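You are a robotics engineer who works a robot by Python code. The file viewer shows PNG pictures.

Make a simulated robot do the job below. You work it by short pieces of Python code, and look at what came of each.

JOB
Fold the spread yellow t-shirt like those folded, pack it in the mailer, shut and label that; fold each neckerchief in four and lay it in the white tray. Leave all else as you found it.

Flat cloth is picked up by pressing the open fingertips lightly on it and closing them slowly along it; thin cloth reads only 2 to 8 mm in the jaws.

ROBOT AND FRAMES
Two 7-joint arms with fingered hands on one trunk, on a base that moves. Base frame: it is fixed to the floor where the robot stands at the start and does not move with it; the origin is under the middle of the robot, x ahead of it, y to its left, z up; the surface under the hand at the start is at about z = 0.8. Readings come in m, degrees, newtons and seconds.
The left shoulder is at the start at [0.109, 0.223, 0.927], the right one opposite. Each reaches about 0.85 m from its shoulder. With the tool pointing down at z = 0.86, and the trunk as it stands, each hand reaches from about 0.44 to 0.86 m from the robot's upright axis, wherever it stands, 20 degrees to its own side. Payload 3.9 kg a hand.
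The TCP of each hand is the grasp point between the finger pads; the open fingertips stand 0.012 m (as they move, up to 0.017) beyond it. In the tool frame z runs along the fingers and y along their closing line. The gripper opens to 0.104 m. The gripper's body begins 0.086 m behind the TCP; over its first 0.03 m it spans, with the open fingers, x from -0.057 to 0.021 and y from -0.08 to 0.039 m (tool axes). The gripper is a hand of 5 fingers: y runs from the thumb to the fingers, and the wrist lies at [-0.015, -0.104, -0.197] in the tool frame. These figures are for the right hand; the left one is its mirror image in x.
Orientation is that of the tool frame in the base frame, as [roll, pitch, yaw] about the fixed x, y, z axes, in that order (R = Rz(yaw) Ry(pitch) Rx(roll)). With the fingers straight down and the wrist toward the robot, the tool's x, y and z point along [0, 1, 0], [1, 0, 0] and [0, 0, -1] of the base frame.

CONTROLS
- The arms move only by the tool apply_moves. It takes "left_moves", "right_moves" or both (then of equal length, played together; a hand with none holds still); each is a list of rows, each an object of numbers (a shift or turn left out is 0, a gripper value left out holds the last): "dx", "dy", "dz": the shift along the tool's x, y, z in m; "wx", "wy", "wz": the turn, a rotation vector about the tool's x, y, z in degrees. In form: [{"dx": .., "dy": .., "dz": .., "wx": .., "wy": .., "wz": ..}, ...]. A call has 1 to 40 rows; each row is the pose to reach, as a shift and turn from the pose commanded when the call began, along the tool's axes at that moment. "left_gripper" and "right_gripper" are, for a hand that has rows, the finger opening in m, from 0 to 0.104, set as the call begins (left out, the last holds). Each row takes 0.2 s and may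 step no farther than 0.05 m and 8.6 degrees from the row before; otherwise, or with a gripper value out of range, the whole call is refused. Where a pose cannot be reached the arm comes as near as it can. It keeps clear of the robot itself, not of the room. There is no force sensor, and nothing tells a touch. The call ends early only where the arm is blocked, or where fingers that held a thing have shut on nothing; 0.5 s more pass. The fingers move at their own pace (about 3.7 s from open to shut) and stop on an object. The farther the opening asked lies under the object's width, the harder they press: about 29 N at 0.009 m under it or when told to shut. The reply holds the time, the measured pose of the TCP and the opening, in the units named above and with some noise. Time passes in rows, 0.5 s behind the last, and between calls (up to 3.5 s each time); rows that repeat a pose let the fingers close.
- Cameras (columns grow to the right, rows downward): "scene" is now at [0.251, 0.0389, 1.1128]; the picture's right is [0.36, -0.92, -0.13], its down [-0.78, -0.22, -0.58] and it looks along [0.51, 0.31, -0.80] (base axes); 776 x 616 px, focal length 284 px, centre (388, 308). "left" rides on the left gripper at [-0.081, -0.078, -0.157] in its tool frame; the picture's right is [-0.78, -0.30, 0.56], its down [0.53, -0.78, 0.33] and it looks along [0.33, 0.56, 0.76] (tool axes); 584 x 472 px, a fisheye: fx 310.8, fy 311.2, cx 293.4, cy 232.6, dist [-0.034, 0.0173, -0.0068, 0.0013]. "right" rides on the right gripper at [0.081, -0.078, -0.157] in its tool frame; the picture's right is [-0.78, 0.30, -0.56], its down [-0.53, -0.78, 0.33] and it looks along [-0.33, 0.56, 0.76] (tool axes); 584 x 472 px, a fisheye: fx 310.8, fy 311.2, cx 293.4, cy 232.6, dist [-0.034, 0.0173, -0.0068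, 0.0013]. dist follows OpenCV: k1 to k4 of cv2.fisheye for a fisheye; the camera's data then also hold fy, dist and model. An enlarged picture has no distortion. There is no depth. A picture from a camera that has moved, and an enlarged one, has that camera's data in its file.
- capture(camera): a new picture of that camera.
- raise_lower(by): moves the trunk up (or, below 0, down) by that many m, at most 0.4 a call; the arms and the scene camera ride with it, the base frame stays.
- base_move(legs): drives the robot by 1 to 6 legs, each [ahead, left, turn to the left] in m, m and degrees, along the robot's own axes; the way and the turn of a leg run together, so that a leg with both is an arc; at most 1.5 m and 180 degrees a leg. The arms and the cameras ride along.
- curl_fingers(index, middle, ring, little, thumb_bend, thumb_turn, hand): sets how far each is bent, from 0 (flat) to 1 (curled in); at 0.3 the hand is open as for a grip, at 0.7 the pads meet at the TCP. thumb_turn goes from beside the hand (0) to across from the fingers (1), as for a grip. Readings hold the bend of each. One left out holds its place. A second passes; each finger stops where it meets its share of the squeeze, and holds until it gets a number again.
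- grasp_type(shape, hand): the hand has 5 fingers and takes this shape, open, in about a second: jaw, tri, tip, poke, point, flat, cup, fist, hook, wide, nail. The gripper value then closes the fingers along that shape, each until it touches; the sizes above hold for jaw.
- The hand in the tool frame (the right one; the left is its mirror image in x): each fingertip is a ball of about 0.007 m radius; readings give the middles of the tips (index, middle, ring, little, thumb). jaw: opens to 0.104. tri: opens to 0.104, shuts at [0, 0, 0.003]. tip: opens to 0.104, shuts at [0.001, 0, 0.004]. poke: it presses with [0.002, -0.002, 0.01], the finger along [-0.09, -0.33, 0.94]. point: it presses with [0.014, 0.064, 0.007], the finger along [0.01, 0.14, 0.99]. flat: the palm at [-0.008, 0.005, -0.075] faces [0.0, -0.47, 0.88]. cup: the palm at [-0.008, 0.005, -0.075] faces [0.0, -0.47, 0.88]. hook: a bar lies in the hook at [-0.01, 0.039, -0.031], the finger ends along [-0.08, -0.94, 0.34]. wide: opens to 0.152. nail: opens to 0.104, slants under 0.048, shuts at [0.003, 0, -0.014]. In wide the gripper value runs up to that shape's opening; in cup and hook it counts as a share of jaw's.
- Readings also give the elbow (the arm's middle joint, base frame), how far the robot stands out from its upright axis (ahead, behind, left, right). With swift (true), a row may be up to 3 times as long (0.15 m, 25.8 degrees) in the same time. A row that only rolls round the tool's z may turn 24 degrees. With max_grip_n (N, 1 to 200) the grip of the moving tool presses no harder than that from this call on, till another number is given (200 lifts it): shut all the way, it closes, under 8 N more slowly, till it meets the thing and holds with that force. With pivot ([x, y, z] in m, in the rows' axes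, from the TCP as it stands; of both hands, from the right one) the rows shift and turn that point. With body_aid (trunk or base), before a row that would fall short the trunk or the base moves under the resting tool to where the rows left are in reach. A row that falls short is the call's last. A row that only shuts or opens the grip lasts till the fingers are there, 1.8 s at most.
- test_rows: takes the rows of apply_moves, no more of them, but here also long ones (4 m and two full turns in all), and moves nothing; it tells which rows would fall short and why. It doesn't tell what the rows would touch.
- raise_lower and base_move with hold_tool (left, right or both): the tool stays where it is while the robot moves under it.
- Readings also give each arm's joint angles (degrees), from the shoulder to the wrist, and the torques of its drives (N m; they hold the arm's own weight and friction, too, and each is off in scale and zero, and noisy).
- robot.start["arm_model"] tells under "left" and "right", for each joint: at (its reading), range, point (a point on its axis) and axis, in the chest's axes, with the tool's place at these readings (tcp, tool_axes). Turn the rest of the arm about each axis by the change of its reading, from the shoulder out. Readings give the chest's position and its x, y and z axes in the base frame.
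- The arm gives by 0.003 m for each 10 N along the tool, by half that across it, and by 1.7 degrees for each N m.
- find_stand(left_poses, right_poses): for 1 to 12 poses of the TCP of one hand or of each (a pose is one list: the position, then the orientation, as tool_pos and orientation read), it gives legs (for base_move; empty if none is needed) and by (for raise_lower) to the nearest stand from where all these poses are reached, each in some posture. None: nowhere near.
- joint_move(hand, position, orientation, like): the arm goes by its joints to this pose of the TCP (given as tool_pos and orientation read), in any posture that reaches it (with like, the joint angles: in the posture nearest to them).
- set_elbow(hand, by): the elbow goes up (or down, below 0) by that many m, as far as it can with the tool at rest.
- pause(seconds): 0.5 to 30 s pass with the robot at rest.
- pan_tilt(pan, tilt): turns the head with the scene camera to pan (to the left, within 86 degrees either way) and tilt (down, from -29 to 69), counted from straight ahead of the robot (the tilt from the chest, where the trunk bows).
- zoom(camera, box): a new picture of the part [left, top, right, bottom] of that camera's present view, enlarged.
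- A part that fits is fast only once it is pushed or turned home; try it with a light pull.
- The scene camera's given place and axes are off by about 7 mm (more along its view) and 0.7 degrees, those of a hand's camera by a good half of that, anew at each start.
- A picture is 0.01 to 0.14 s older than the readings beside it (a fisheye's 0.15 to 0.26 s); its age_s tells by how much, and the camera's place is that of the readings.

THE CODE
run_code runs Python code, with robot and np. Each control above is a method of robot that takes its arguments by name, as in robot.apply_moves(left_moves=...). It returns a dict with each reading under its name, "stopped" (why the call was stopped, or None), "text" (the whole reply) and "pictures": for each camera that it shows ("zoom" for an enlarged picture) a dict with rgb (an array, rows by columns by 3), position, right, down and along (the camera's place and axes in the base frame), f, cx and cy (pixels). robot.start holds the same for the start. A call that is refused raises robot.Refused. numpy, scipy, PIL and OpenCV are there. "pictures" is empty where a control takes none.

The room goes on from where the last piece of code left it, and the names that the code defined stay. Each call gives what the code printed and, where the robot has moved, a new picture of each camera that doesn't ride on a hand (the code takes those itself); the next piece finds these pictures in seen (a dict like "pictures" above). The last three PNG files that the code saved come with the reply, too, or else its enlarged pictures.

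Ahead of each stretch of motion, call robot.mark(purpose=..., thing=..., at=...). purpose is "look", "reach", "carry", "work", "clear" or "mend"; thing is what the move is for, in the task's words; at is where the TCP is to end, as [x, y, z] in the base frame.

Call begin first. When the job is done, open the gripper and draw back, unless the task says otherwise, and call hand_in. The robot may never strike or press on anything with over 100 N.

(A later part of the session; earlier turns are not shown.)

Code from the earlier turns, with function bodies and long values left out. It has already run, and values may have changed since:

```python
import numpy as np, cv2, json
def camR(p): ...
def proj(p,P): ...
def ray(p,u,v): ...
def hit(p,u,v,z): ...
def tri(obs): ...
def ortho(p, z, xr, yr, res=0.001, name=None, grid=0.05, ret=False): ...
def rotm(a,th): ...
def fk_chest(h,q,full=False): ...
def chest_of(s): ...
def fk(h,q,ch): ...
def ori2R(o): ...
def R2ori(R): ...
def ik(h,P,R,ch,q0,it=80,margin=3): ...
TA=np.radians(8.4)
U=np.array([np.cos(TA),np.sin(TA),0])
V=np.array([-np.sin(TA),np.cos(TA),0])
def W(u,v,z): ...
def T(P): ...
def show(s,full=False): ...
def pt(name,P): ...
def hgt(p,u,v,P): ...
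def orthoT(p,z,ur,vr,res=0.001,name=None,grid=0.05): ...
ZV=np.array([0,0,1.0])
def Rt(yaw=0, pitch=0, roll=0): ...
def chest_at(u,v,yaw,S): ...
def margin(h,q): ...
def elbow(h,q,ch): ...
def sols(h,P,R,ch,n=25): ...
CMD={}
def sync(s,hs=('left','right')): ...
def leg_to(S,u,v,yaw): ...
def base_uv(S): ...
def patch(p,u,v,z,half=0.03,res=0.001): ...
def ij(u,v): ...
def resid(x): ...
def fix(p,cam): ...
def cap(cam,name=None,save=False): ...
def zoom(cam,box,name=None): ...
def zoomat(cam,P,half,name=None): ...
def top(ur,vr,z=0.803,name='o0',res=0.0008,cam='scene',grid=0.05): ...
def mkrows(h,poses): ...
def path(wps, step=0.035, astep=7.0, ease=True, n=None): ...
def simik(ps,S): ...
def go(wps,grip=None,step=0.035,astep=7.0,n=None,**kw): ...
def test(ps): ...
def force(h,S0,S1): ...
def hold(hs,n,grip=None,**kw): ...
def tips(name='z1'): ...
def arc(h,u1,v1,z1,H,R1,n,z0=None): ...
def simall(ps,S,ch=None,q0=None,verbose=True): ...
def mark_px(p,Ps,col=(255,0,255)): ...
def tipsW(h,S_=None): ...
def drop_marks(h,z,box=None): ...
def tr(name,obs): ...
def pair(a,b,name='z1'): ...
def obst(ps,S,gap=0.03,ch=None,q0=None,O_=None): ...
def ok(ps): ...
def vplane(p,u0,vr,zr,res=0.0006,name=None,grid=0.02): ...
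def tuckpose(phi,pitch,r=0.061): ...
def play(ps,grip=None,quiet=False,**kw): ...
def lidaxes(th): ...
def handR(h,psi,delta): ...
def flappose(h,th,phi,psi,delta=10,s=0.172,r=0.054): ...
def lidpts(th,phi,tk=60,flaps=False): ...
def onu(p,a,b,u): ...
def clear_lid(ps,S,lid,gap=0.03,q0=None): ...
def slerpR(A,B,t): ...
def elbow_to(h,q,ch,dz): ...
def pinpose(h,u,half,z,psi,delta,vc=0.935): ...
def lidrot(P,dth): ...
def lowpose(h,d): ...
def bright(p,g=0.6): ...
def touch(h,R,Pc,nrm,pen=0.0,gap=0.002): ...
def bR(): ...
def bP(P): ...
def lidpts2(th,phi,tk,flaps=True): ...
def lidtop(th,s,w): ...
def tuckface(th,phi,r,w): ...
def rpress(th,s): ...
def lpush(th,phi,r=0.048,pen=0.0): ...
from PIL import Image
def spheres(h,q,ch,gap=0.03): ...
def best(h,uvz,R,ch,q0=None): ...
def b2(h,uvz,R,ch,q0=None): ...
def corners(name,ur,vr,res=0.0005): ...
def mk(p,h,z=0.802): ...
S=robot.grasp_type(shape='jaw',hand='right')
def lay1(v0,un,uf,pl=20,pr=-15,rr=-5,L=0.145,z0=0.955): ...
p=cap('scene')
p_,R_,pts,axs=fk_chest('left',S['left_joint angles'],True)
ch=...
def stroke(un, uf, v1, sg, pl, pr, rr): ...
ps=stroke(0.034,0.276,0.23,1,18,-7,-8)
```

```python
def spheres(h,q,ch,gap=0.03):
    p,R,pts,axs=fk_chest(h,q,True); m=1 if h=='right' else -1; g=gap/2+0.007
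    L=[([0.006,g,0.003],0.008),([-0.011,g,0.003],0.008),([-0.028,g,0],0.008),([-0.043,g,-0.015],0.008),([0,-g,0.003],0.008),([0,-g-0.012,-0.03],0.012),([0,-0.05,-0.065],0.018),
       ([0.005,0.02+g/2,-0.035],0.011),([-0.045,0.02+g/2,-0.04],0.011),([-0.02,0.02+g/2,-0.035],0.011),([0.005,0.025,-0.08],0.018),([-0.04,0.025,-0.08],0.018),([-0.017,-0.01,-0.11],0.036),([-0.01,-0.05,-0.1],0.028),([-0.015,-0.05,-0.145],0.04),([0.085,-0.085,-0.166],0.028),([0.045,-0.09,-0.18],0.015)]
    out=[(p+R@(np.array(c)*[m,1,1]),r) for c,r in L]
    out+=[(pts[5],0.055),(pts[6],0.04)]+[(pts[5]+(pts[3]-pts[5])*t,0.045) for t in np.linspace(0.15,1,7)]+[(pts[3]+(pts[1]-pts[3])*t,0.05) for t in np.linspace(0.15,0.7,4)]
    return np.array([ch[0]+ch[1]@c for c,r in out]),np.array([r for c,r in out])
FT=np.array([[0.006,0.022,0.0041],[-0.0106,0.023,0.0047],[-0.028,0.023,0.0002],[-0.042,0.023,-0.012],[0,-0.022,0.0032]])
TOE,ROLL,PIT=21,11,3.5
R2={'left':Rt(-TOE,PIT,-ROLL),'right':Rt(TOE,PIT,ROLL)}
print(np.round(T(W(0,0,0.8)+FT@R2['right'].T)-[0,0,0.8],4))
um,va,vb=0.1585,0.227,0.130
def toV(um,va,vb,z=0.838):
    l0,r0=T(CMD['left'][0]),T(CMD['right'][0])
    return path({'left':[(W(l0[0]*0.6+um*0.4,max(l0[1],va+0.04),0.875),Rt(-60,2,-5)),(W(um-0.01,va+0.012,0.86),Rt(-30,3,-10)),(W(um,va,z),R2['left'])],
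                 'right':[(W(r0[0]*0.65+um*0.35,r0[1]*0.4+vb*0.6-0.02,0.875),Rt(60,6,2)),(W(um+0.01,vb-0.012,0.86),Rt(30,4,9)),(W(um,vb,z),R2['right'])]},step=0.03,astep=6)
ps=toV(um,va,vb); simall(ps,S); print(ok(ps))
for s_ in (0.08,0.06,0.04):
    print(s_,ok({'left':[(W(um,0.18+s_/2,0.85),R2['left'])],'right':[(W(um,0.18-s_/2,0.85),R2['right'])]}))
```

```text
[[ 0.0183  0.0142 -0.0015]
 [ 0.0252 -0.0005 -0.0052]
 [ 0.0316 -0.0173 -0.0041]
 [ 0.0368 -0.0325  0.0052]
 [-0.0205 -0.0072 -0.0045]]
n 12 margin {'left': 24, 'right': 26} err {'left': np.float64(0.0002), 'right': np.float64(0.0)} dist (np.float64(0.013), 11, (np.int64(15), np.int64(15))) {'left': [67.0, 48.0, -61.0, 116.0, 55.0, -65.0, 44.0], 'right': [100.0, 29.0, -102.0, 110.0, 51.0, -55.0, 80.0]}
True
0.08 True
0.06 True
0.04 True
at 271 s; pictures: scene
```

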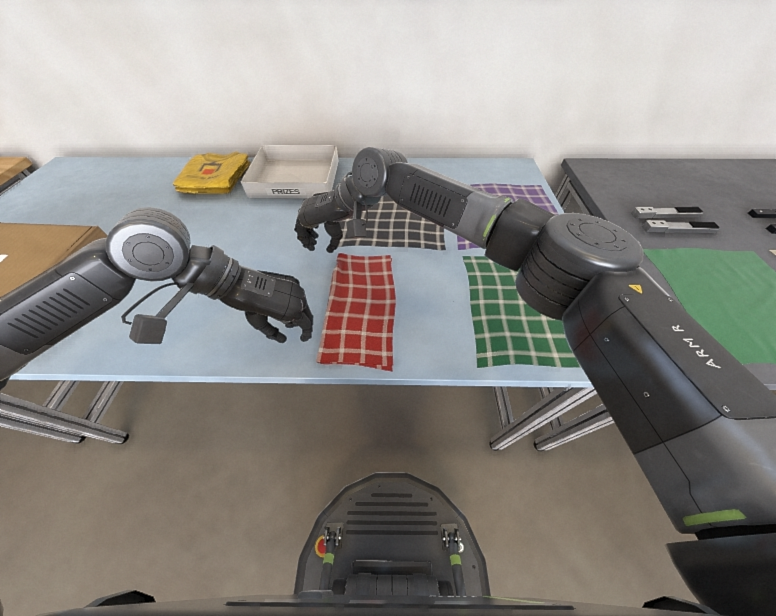

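```python
um=0.157
ps=toV(um,va+0.005,vb-0.005,0.838)
if ok(ps):
    robot.mark(purpose='reach',thing='red neckerchief',at=W(um,0.18,0.81).tolist())
    S=robot.grasp_type(shape='jaw',hand='left')
    play(ps,{'left':0.03,'right':0.03})
    zoom('scene',[270,190,430,350],'z2')
    a=cap('left'); b=cap('right'); pair(a,b,'z1')
    print(np.round(T(tipsW('left')),4),np.round(T(tipsW('right')),4))
```

```text
left uvz [0.1576 0.2322 0.8377] err mm [ 0.6  0.2 -0.3] gap 0.031 q [ 66.  49. -60. 117.  55. -65.  44.]
right uvz [0.1568 0.1246 0.8374] err mm [-0.2 -0.4 -0.6] gap 0.0304 q [ 100.   30. -101.  112.   50.  -56.   80.]
[[0.1766 0.2184 0.8354]
 [0.1818 0.2328 0.8332]
 [0.1899 0.249  0.8347]
 [0.1962 0.2635 0.8428]
 [0.1359 0.2395 0.8333]] [[0.1749 0.1384 0.8353]
 [0.1813 0.123  0.8332]
 [0.1863 0.1084 0.8337]
 [0.1952 0.0916 0.8421]
 [0.1356 0.1172 0.8326]]
at 276 s; pictures: scene, z2.png, z1.png
```

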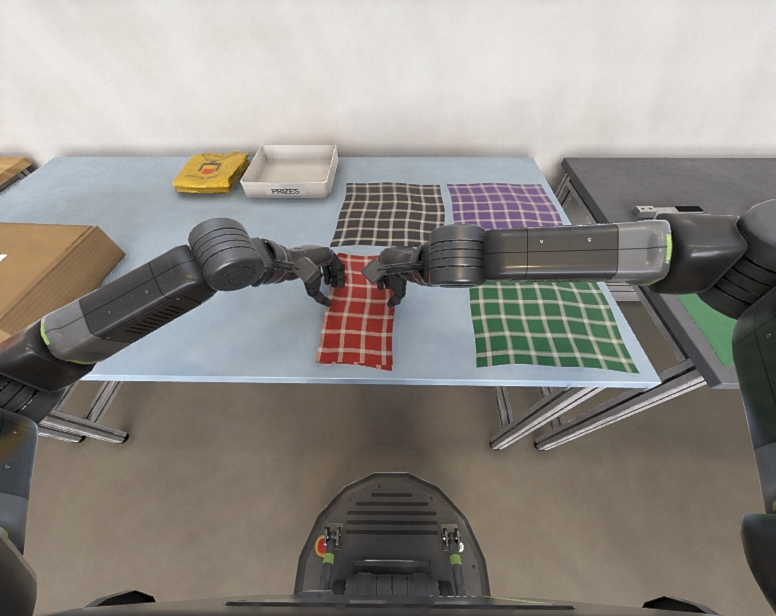

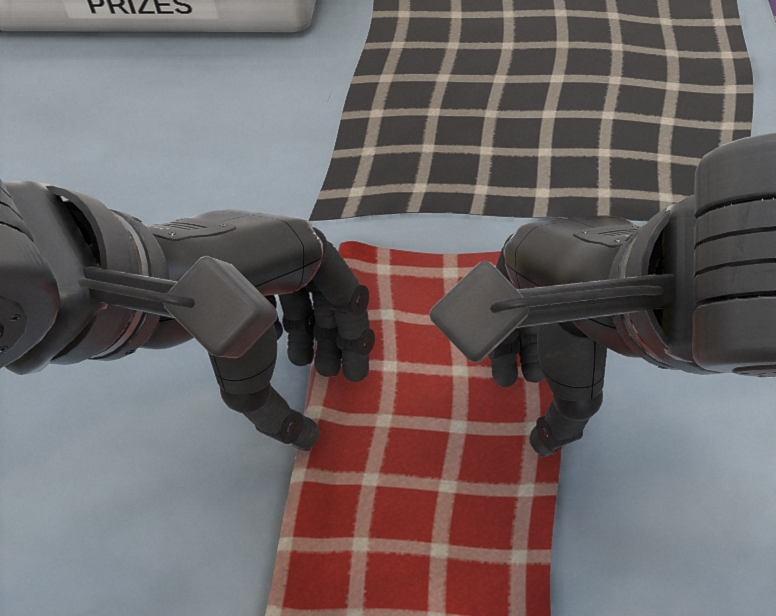

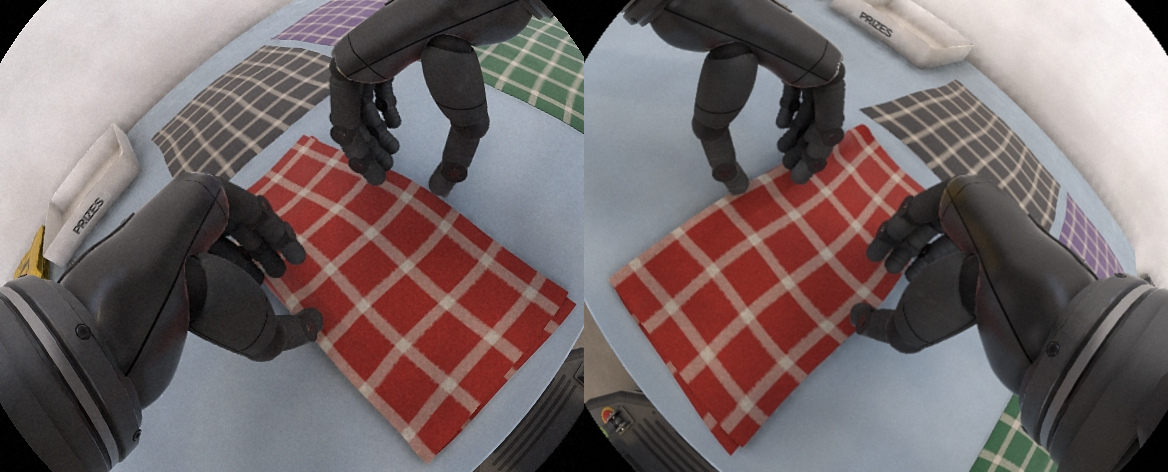

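```python
TOE=14; R2={'left':Rt(-TOE,PIT,-ROLL),'right':Rt(TOE,PIT,ROLL)}
va,vb=0.228,0.131; S0=S
play({'left':[(W(um,va+0.001,0.826),Rt(-16,PIT,-ROLL)),(W(um,va,0.817),R2['left']),(W(um,va,0.8100),R2['left'])],'right':[(W(um,vb-0.001,0.826),Rt(16,PIT,ROLL)),(W(um,vb,0.817),R2['right']),(W(um,vb,0.8100),R2['right'])]})
print(force('left',S0,S),force('right',S0,S))
hold(['left','right'],2,{'left':0.0,'right':0.0})
print(S['left_fingertips'],S['right_fingertips'])
zoom('scene',[290,230,420,380],'z2')
a=zoom('left',[220,110,480,420]); b=zoom('right',[104,110,364,420]); pair(a,b,'z1')
```

```text
left uvz [0.1569 0.2283 0.8139] err mm [-0.1  0.3  3.9] gap 0.031 q [ 64.  48. -63. 118.  46. -66.  54.]
right uvz [0.1564 0.1305 0.8138] err mm [-0.6 -0.5  3.8] gap 0.031 q [  96.   27. -101.  111.   43.  -61.   89.]
[-0.4  2.2  5.9] [ 0.1 -2.3  7.6]
left uvz [0.158  0.2272 0.8144] err mm [ 1.  -0.8  4.4] gap 0.0 q [ 64.  47. -63. 118.  46. -66.  54.]
right uvz [0.1572 0.1332 0.8148] err mm [0.2 2.2 4.8] gap 0.0 q [  96.   27. -101.  111.   43.  -61.   90.]
[[-0.0061, 0.0063, 0.0051], [0.0096, 0.0033, 0.0027], [0.0283, 0.0004, -0.0001], [0.0434, 0.0015, -0.0118], [-0.0012, -0.0082, 0.003]] [[0.0067, 0.0053, 0.0049], [-0.0119, 0.0052, 0.0023], [-0.0267, -0.0002, 0.0003], [-0.0434, 0.0012, -0.0116], [-0.0011, -0.0071, 0.0043]]
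at 279 s; pictures: scene, z2.png, z1.png
```

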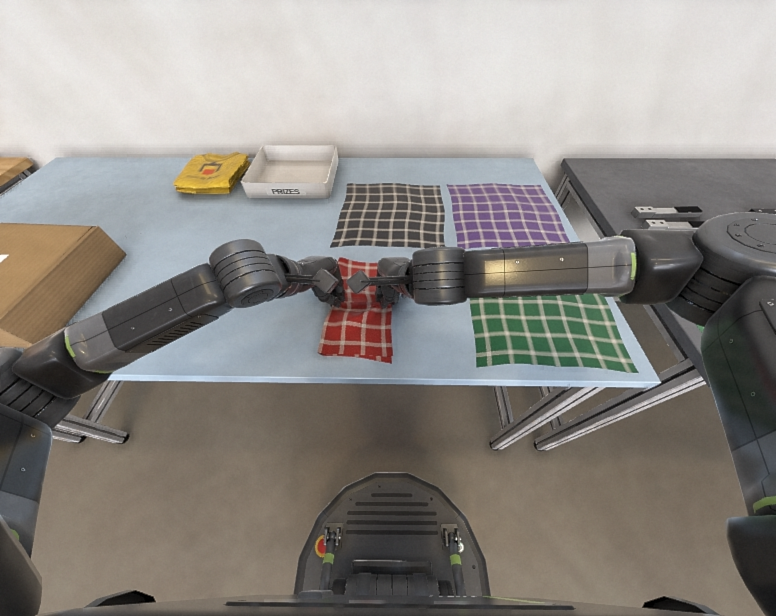

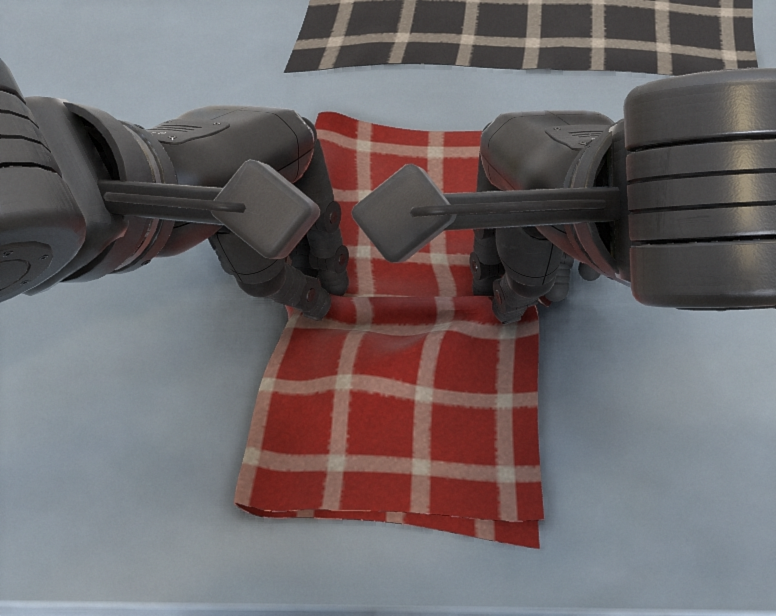

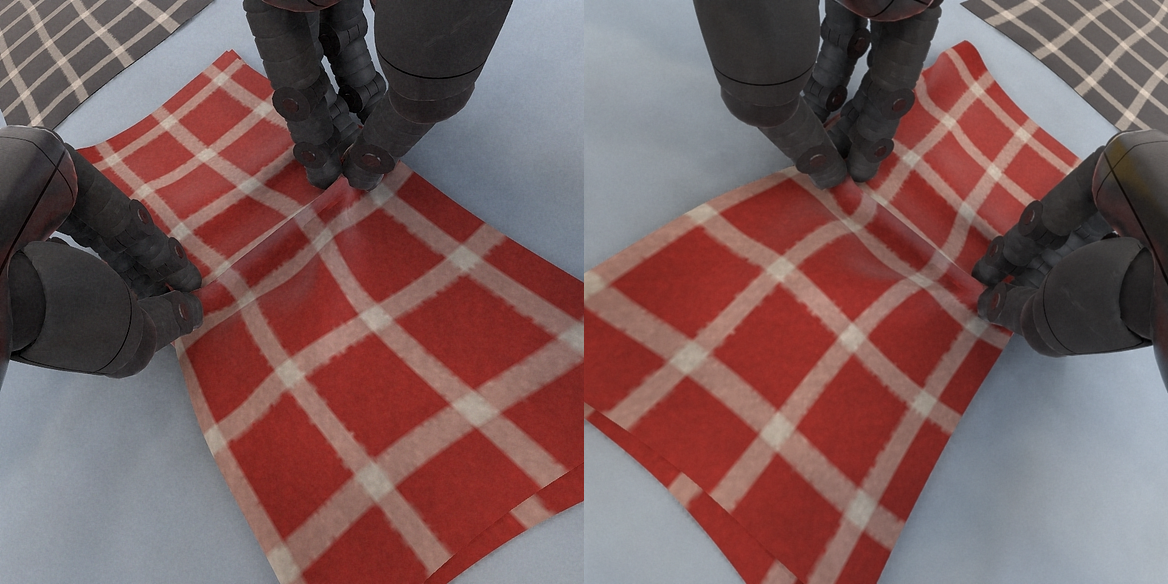

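```python
def Rw(h,p):  # the pair's posture pitched about the line between the hands
    return rotm(V,-np.radians(p))@R2[h]
print(np.round(np.array([U,V,ZV])@Rw('right',20)[:,2],2))
def pairw(K,s):
    return {'left':[(W(u,v+s/2,z),Rw('left',p)) for u,v,z,p in K],'right':[(W(u,v-s/2,z),Rw('right',p)) for u,v,z,p in K]}
sep=va-vb
ps=path(pairw([(um,0.178,0.87,0),(um+0.01,0.165,0.945,2),(0.23,0.125,1.005,10)],sep),step=0.03)
simall(ps,S)
robot.mark(purpose='work',thing='red neckerchief',at=W(0.23,0.125,1.005).tolist())
if ok(ps): play(ps)
a=cap('left'); b=cap('right'); pair(a,b,'z1')
zoom('scene',[310,130,460,300],'z2')
```

```text
[ 0.35  0.2  -0.92]
n 9 margin {'left': 25, 'right': 31} err {'left': np.float64(0.0003), 'right': np.float64(0.0003)} dist (np.float64(-0.013), 8, (np.int64(15), np.int64(15))) {'left': [87.0, 33.0, -58.0, 105.0, 53.0, -79.0, 51.0], 'right': [113.0, 34.0, -91.0, 105.0, 63.0, -62.0, 69.0]}
left uvz [0.23   0.1722 1.0055] err mm [ 0.  -1.3  0.5] gap 0.0 q [ 87.  32. -58. 106.  53. -80.  51.]
right uvz [0.2303 0.077  1.0038] err mm [ 0.3  0.5 -1.2] gap 0.0 q [112.  35. -91. 105.  63. -62.  68.]
at 283 s; pictures: scene, z1.png, z2.png
```

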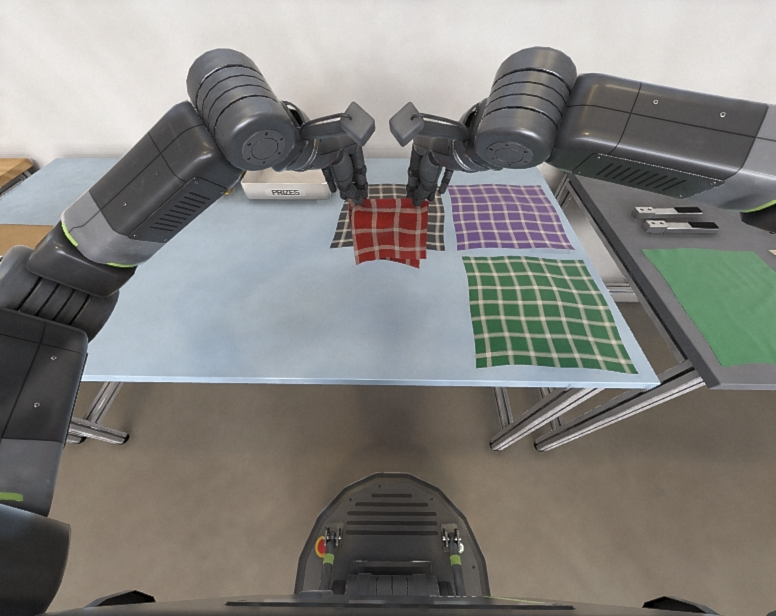

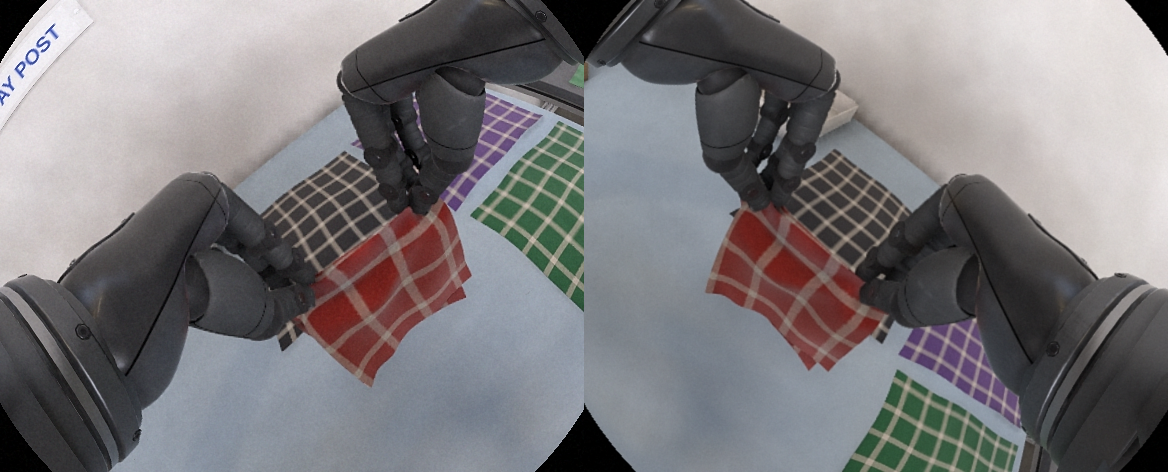

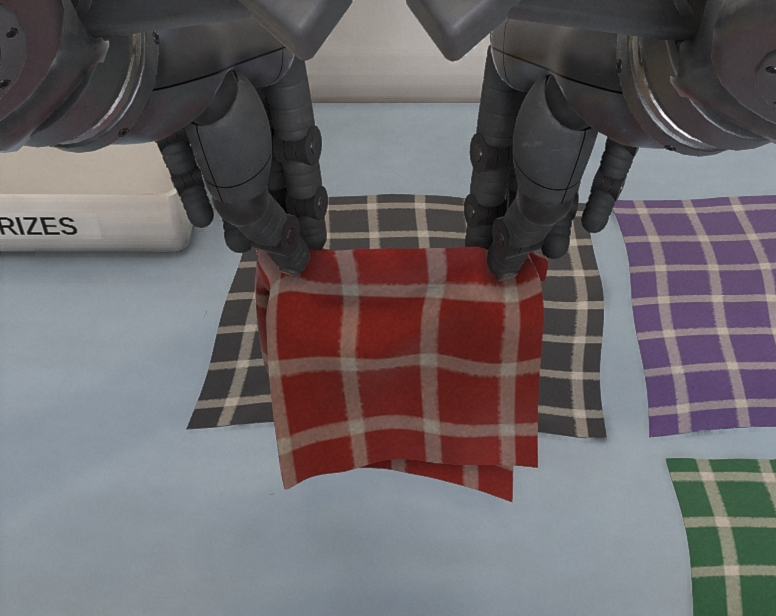

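```python
VC=0.4185
for bu in (-0.16,-0.145,-0.13):
    ch=chest_at(bu,VC,0.8,S)
    for K in [(0.705,VC,0.955,25),(0.705,VC,0.955,35),(0.705,VC,0.955,45),(0.585,VC,0.828,0),(0.585,VC,0.828,10),(0.585,VC,0.828,20)]:
        w=pairw([K],sep)
        print(bu,K,[b2(h,T(w[h][0][0]),w[h][0][1],ch) for h in w])
print(S['left_elbow'],S['right_elbow'],S['stands out'])
p=cap('scene'); print('wall',T(hit(p,400,157,0.8)))
```

```text
-0.16 (0.705, 0.4185, 0.955, 25) [(15, 0.031, [97, -1, -89, 17, 95, -24, -2]), (10, 0.063, [97, -2, -85, 12, 95, -25, -7])]
-0.16 (0.705, 0.4185, 0.955, 35) [(5, 0.004, [94, -7, -55, 7, 77, -17, -23]), (15, 0.0, [96, 0, -92, 17, 93, -13, -1])]
-0.16 (0.705, 0.4185, 0.955, 45) [(22, 0.0, [90, 1, -75, 24, 41, -5, 30]), (29, 0.0, [91, 7, -86, 31, 13, -8, 68])]
-0.16 (0.585, 0.4185, 0.828, 0) [(30, 0.0, [83, 7, -62, 40, 61, -52, 16]), (36, 0.0, [93, 13, -93, 44, 84, -43, 24])]
-0.16 (0.585, 0.4185, 0.828, 10) [(36, 0.0, [79, 13, -65, 54, 50, -45, 27]), (41, 0.0, [93, 18, -98, 57, 67, -33, 43])]
-0.16 (0.585, 0.4185, 0.828, 20) [(40, 0.0, [75, 17, -66, 63, 36, -38, 37]), (45, 0.0, [91, 22, -98, 66, 39, -29, 64])]
-0.145 (0.705, 0.4185, 0.955, 25) [(10, 0.008, [97, -4, -73, 12, 84, -27, -7]), (5, 0.001, [98, -4, -79, 7, 93, -27, -11])]
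-0.145 (0.705, 0.4185, 0.955, 35) [(25, 0.0, [90, 2, -64, 28, 54, -20, 10]), (31, 0.0, [98, 8, -99, 34, 62, -14, 39])]
-0.145 (0.705, 0.4185, 0.955, 45) [(29, 0.0, [84, 6, -63, 37, 23, -13, 36]), (35, 0.0, [90, 12, -84, 42, 8, -13, 72])]
-0.145 (0.585, 0.4185, 0.828, 0) [(34, 0.0, [82, 11, -63, 48, 59, -54, 22]), (39, 0.0, [94, 16, -94, 52, 81, -42, 31])]
-0.145 (0.585, 0.4185, 0.828, 10) [(39, 0.0, [78, 16, -65, 61, 48, -47, 31]), (44, 0.0, [94, 21, -98, 63, 62, -34, 49])]
-0.145 (0.585, 0.4185, 0.828, 20) [(42, 0.0, [73, 19, -66, 69, 33, -41, 41]), (47, 0.0, [91, 24, -97, 71, 36, -32, 67])]
-0.13 (0.705, 0.4185, 0.955, 25) [(22, 0.0, [93, 0, -59, 24, 60, -32, 4]), (29, 0.0, [99, 7, -90, 31, 79, -26, 17])]
-0.13 (0.705, 0.4185, 0.955, 35) [(30, 0.0, [87, 7, -64, 40, 43, -24, 23]), (36, 0.0, [98, 13, -96, 44, 46, -18, 51])]
-0.13 (0.705, 0.4185, 0.955, 45) [(32, 0.0, [81, 9, -60, 46, 17, -18, 40]), (38, 0.0, [90, 15, -84, 50, 5, -18, 75])]
-0.13 (0.585, 0.4185, 0.828, 0) [(36, 0.0, [80, 13, -64, 55, 57, -56, 26]), (42, 0.0, [95, 19, -96, 58, 78, -42, 36])]
-0.13 (0.585, 0.4185, 0.828, 10) [(41, 0.0, [76, 18, -65, 66, 46, -49, 35]), (46, 0.0, [94, 23, -98, 69, 58, -36, 53])]
-0.13 (0.585, 0.4185, 0.828, 20) [(44, 0.0, [72, 21, -66, 74, 31, -43, 43]), (49, 0.0, [91, 26, -97, 76, 33, -34, 71])]
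[0.24, 0.487, 1.0291] [0.3559, -0.282, 1.143] [0.62, 0.42, 0.46, 0.45]
wall [0.7803438  0.09764469 0.8       ]
at 284 s; pictures: none, as the robot has not moved
```

```python
def drive(u,v,yaw=0.0):
    global S
    S=robot.base_move(legs=[leg_to(S,u,v,yaw)]); sync(S); print(S['stopped'],np.round(base_uv(S),3),round(S['robot x, y, heading'][2]-np.degrees(TA),1),S['clock'])
    for h in ['left','right']: print(h,np.round(T(S[h+'_tool_pos']),4),S[h+'_finger_gap'])
robot.mark(purpose='carry',thing='red neckerchief',at=W(0.44,VC,1.005).tolist())
drive(-0.135,VC-0.005)
a=cap('left'); b=cap('right'); pair(a,b,'z1')
```

```text
None [-0.134  0.418  0.5  ] 0.5 286.5
left [0.4388 0.4786 1.0048] 0.0
right [0.4382 0.3833 1.0034] 0.0
at 287 s; pictures: scene, z1.png
```

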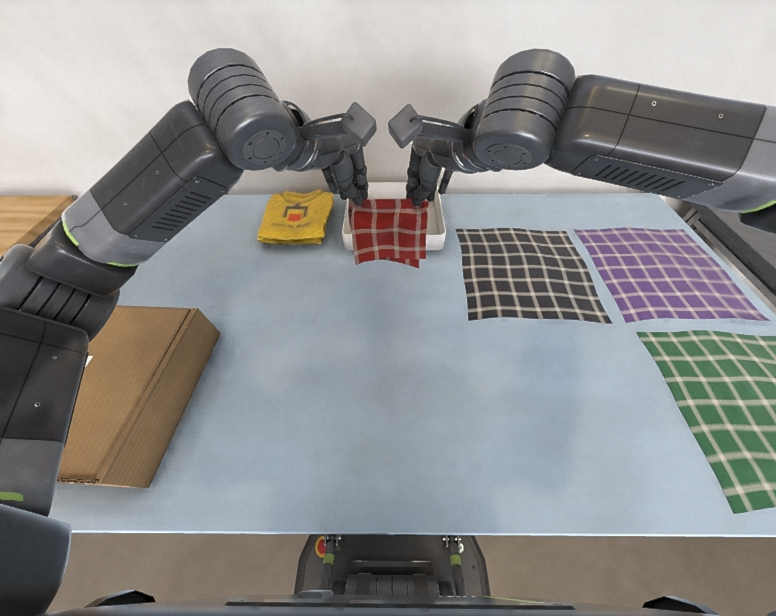

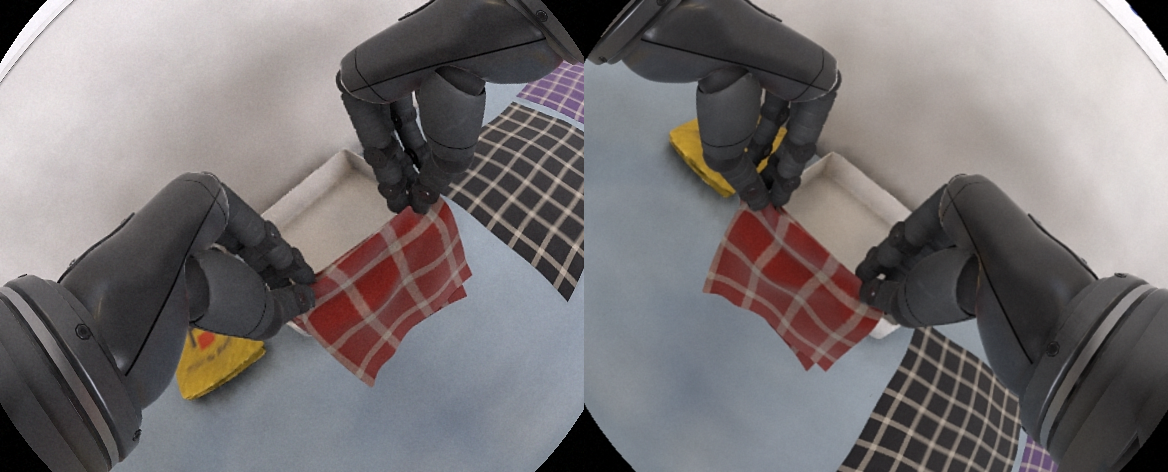

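```python
sc=cap('scene')
tr('bl',[(a,371,386),(b,121,292),(sc,356,265)]); tr('br',[(a,466,297),(b,226,371),(sc,419,268)]); tr('br top',[(a,471,276),(b,251,364),(sc,425,258)])
WALLS={'front':[[0.531,0.536],[0.298,0.539],[0.8,0.848]],'back':[[0.742,0.747],[0.298,0.539],[0.8,0.848]],'right':[[0.531,0.747],[0.298,0.303],[0.8,0.848]],'left':[[0.531,0.747],[0.534,0.539],[0.8,0.848]],'wall':[[0.78,1.0],[-1,2],[0,2]],'stack':[[0.53,0.75],[0.56,0.76],[0.8,0.86]]}
def trayK(dz=0.0,vc=VC):
    return [(0.56,vc,1.005,20),(0.665,vc,0.99,29),(0.712,vc,0.962+dz,32)],[(0.695,vc,0.933+dz,30),(0.663,vc,0.898+dz,25),(0.625,vc,0.862+dz,17),(0.588,vc,0.826+dz,10)]
K1,K2=trayK()
ps=path(pairw(K1+K2,sep),step=0.025); simall(ps,S); obst(ps,S,0.0,O_=WALLS); print(ok(ps))
```

```text
bl [0.399  0.4896 0.8828] [0.0015 0.0015 0.0008]
br [0.4128 0.3676 0.8613] [0.0024 0.0024 0.0003]
br top [0.4207 0.3558 0.8828] [0.0058 0.0072 0.0021]
n 20 margin {'left': 26, 'right': 27} err {'left': np.float64(0.0001), 'right': np.float64(0.0001)} dist (np.float64(-0.014), 0, (np.int64(15), np.int64(15))) {'left': [76.0, 18.0, -64.0, 64.0, 46.0, -48.0, 33.0], 'right': [93.0, 21.0, -97.0, 64.0, 60.0, -35.0, 49.0]}
left {'front': (0.011, 19, 6), 'left': (0.016, 19, 8), 'wall': (0.046, 11, 8), 'stack': (0.037, 19, 8)}
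right {'front': (0.011, 19, 6), 'right': (0.016, 19, 8), 'wall': (0.046, 11, 8)}
True
at 288 s; pictures: scene
```

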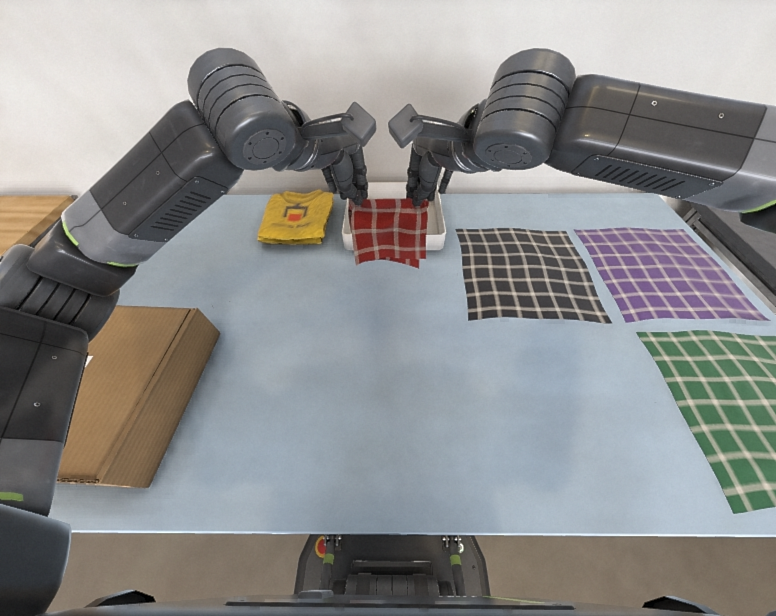

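```python
ps=path(pairw([(0.56,VC,1.012,20),(0.66,VC,1.0,31),(0.70,VC,0.972,36)],sep),step=0.03); simall(ps,S)
robot.mark(purpose='carry',thing='red neckerchief',at=W(0.588,VC,0.826).tolist())
if ok(ps): play(ps)
a=cap('left'); b=cap('right'); pair(a,b,'z1')
sc=zoom('scene',[330,140,460,260],'z2')
```

```text
n 11 margin {'left': 32, 'right': 34} err {'left': np.float64(0.0001), 'right': np.float64(0.0001)} dist (np.float64(-0.014), 0, (np.int64(15), np.int64(15))) {'left': [88.0, 9.0, -62.0, 42.0, 41.0, -26.0, 23.0], 'right': [98.0, 11.0, -93.0, 43.0, 47.0, -18.0, 47.0]}
left uvz [0.7002 0.466  0.9724] err mm [ 0.2 -1.   0.4] gap 0.0 q [ 87.   9. -61.  43.  39. -27.  24.]
right uvz [0.7004 0.3702 0.9733] err mm [0.4 0.2 1.3] gap 0.0 q [ 98.  12. -91.  44.  46. -19.  47.]
at 292 s; pictures: scene, z1.png, z2.png
```

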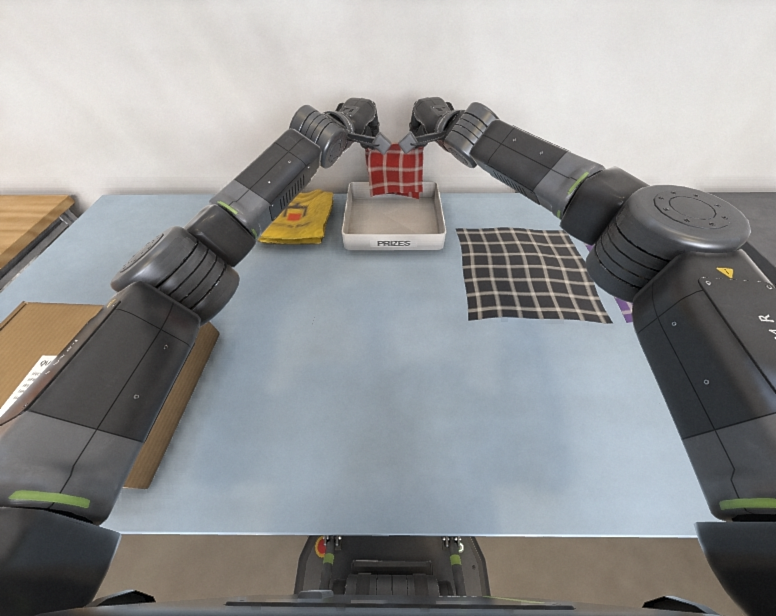

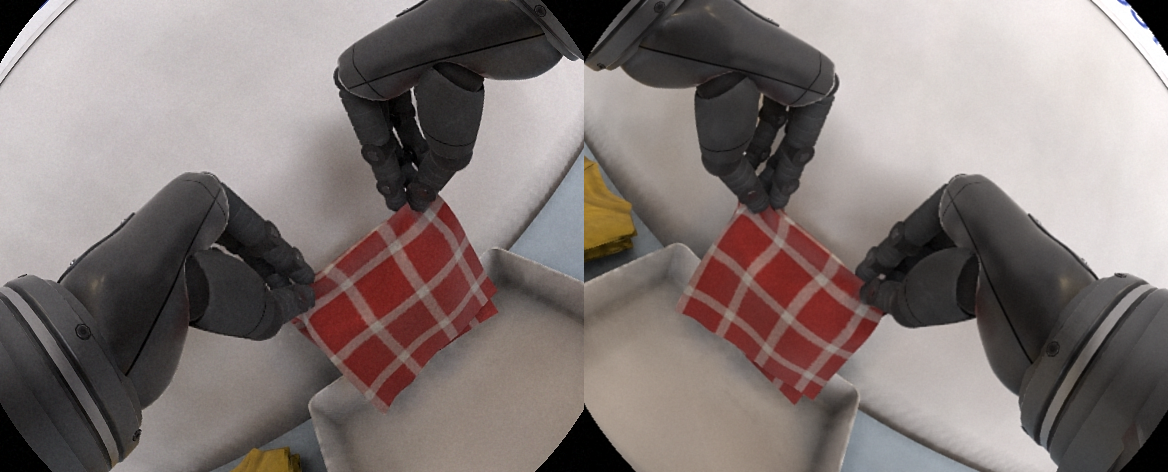

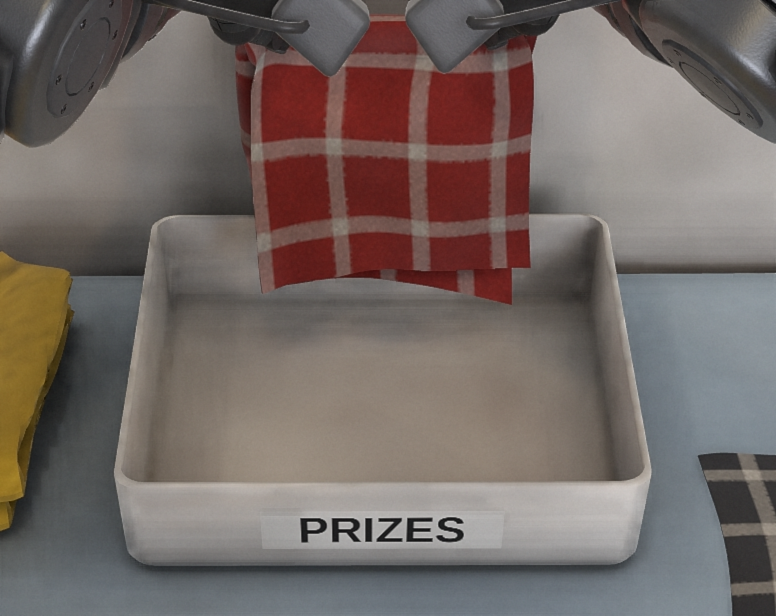

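```python
tr('bl',[(a,384,412),(b,681-584,312),(sc,261,293)]); tr('br',[(a,497,311),(b,794-584,404),(sc,512,304)]); tr('br top',[(a,496,291),(b,814-584,400),(sc,530,268)])
```

```text
bl [0.6892 0.4785 0.8387] [0.0009 0.0017 0.0016]
br [0.7018 0.3494 0.8262] [0.0009 0.0008 0.0007]
br top [0.7038 0.3411 0.8452] [0.0002 0.0012 0.001 ]
at 292 s; pictures: none, as the robot has not moved
```

```python
vc=VC+0.003
K=[(0.718,vc,0.956,40),(0.703,vc,0.932,36),(0.666,vc,0.897,28),(0.624,vc,0.861,17),(0.584,vc,0.827,7)]
ps=path(pairw(K,sep),step=0.02); simall(ps,S); obst(ps,S,0.0,O_=WALLS)
if ok(ps): play(ps)
a=cap('left'); b=cap('right'); pair(a,b,'z1')
sc=zoom('scene',[330,160,460,270],'z2')
```

```text
n 12 margin {'left': 29, 'right': 30} err {'left': np.float64(0.0001), 'right': np.float64(0.0001)} dist (np.float64(-0.013), 11, (np.int64(15), np.int64(15))) {'left': [76.0, 17.0, -62.0, 63.0, 48.0, -52.0, 30.0], 'right': [92.0, 20.0, -93.0, 63.0, 63.0, -39.0, 44.0]}
left {'front': (0.014, 11, 5), 'left': (0.013, 11, 8), 'wall': (0.041, 1, 2), 'stack': (0.034, 11, 8)}
right {'front': (0.014, 11, 5), 'right': (0.018, 11, 8), 'wall': (0.041, 1, 2)}
left uvz [0.5845 0.4692 0.827 ] err mm [ 0.5 -0.8  0. ] gap 0.0 q [ 76.  17. -62.  63.  48. -51.  30.]
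right uvz [0.5843 0.3732 0.828 ] err mm [0.3 0.2 1. ] gap 0.0 q [ 92.  20. -94.  63.  64. -38.  45.]
at 295 s; pictures: scene, z1.png, z2.png
```

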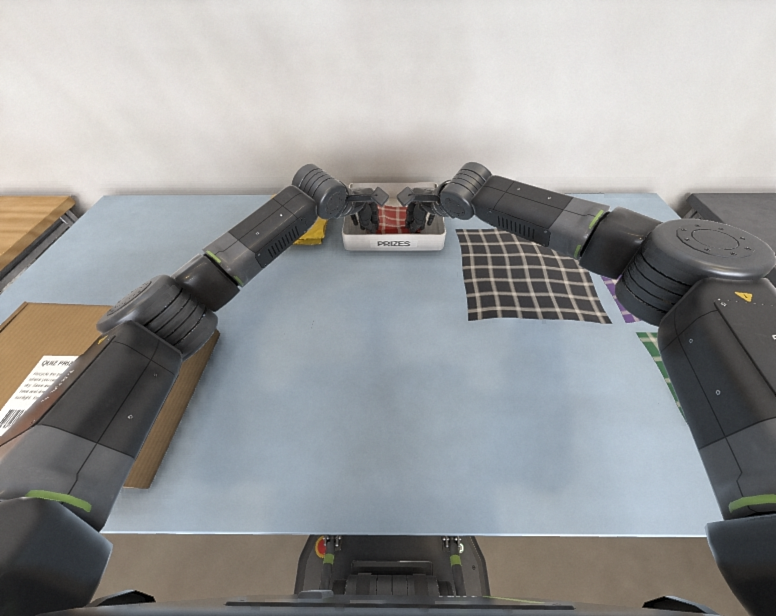

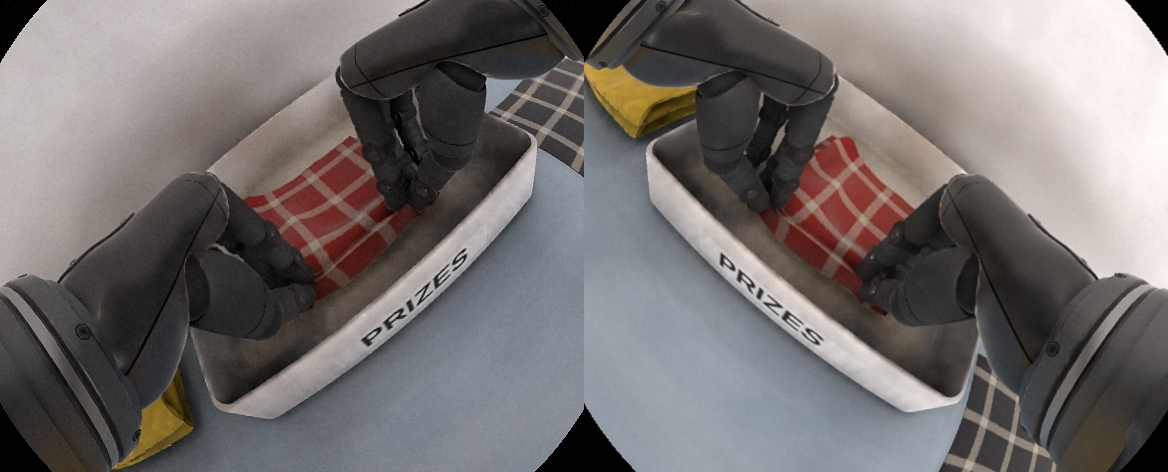

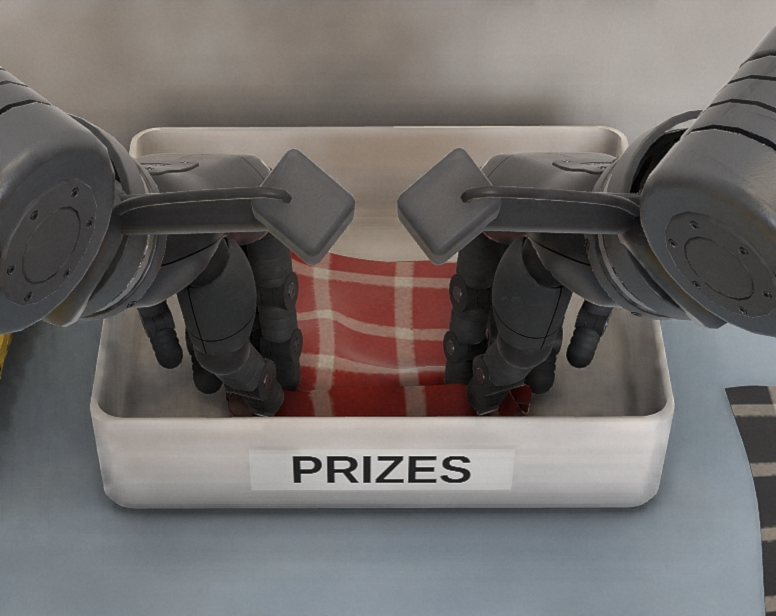

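```python
def release2(vc,u0=0.584,dz=0.0):
    K=[(u0-0.006,vc,0.831+dz,3),(u0-0.013,vc,0.843+dz,0),(u0-0.02,vc,0.885+dz*0.5,0)]
    ps=path(pairw(K,sep),step=0.015)
    ps={h:[CMD[h]]*3+ps[h] for h in ps}
    return ps
ps=release2(vc)
old=dict(CMD)
for h in ps: CMD[h]=ps[h][-1]
p2=path({'left':[(W(0.50,vc+0.10,0.94),Rt(-25,0,-6))],'right':[(W(0.52,vc-0.10,0.94),Rt(25,0,6))]},step=0.035)
CMD.update(old)
ps={h:ps[h]+p2[h] for h in ps}
simall(ps,S); obst(ps,S,0.016,O_=WALLS)
robot.mark(purpose='clear',thing='red neckerchief',at=W(0.51,vc,0.94).tolist())
if ok(ps): play(ps,{'left':0.016,'right':0.016})
a=cap('left'); b=cap('right'); pair(a,b,'z1')
sc=zoom('scene',[335,170,455,265],'z2')
```

```text
n 13 margin {'left': 39, 'right': 42} err {'left': np.float64(0.0003), 'right': np.float64(0.0002)} dist (np.float64(-0.013), 8, (np.int64(15), np.int64(15))) {'left': [86.0, 28.0, -58.0, 80.0, 66.0, -76.0, 21.0], 'right': [104.0, 30.0, -89.0, 74.0, 86.0, -59.0, 23.0]}
left {'front': (0.005, 3, 5), 'left': (0.014, 0, 8), 'stack': (0.035, 0, 8)}
right {'front': (0.005, 3, 5), 'right': (0.019, 0, 8)}
left uvz [0.4999 0.5211 0.9403] err mm [-0.1 -0.4  0.3] gap 0.0164 q [ 86.  28. -58.  80.  66. -76.  22.]
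right uvz [0.5199 0.321  0.9406] err mm [-0.1 -0.5  0.6] gap 0.017 q [104.  30. -89.  74.  86. -59.  23.]
at 298 s; pictures: scene, z1.png, z2.png
```

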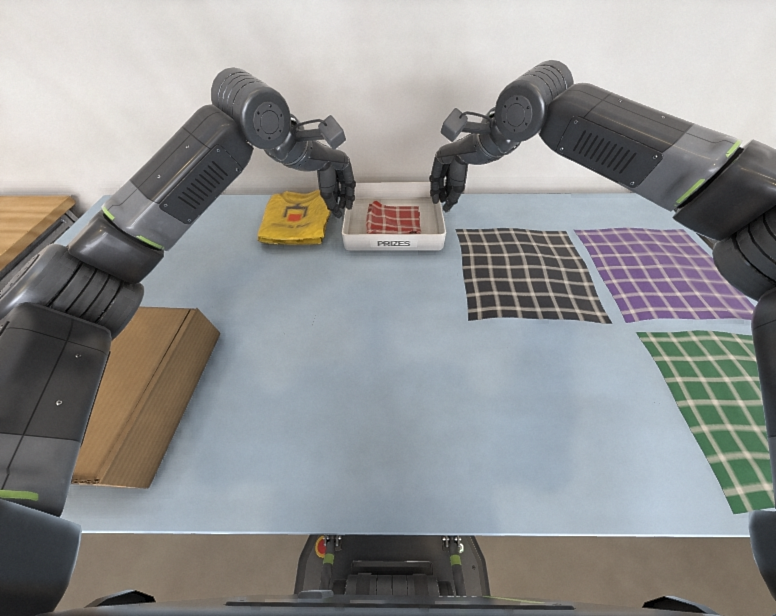

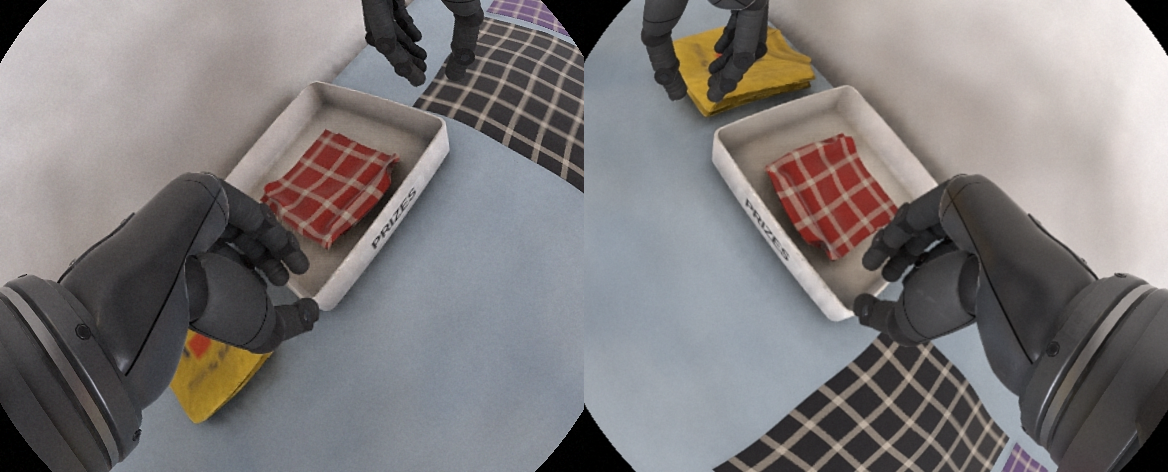

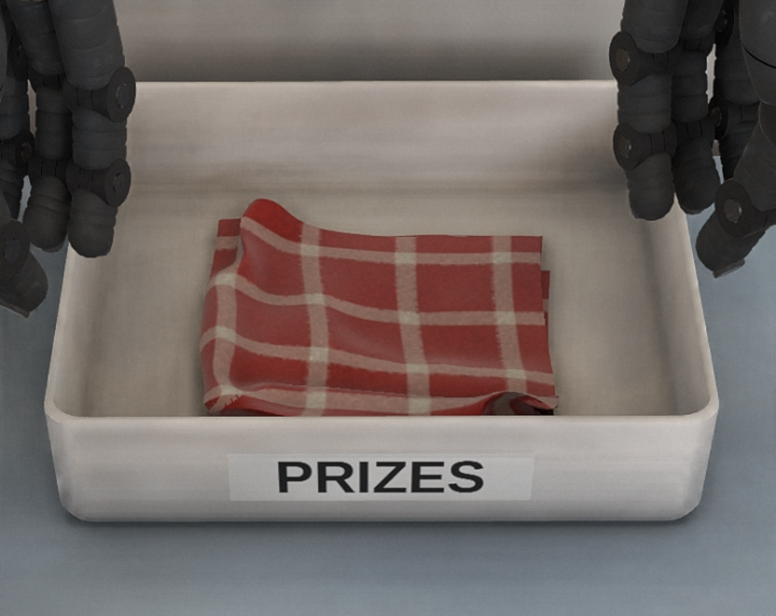

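```python
a2=zoom('left',[245,110,415,265]); b2_=zoom('right',[165,115,335,275]); pair(a2,b2_,'z1')
im=orthoT(a2,0.81,(0.52,0.76),(0.29,0.55),0.0004,None); im2=orthoT(b2_,0.81,(0.52,0.76),(0.29,0.55),0.0004,None)
Image.fromarray(np.hstack([im,im2])).save('o1.png')
```

```text
at 298 s; pictures: z1.png, o1.png
```

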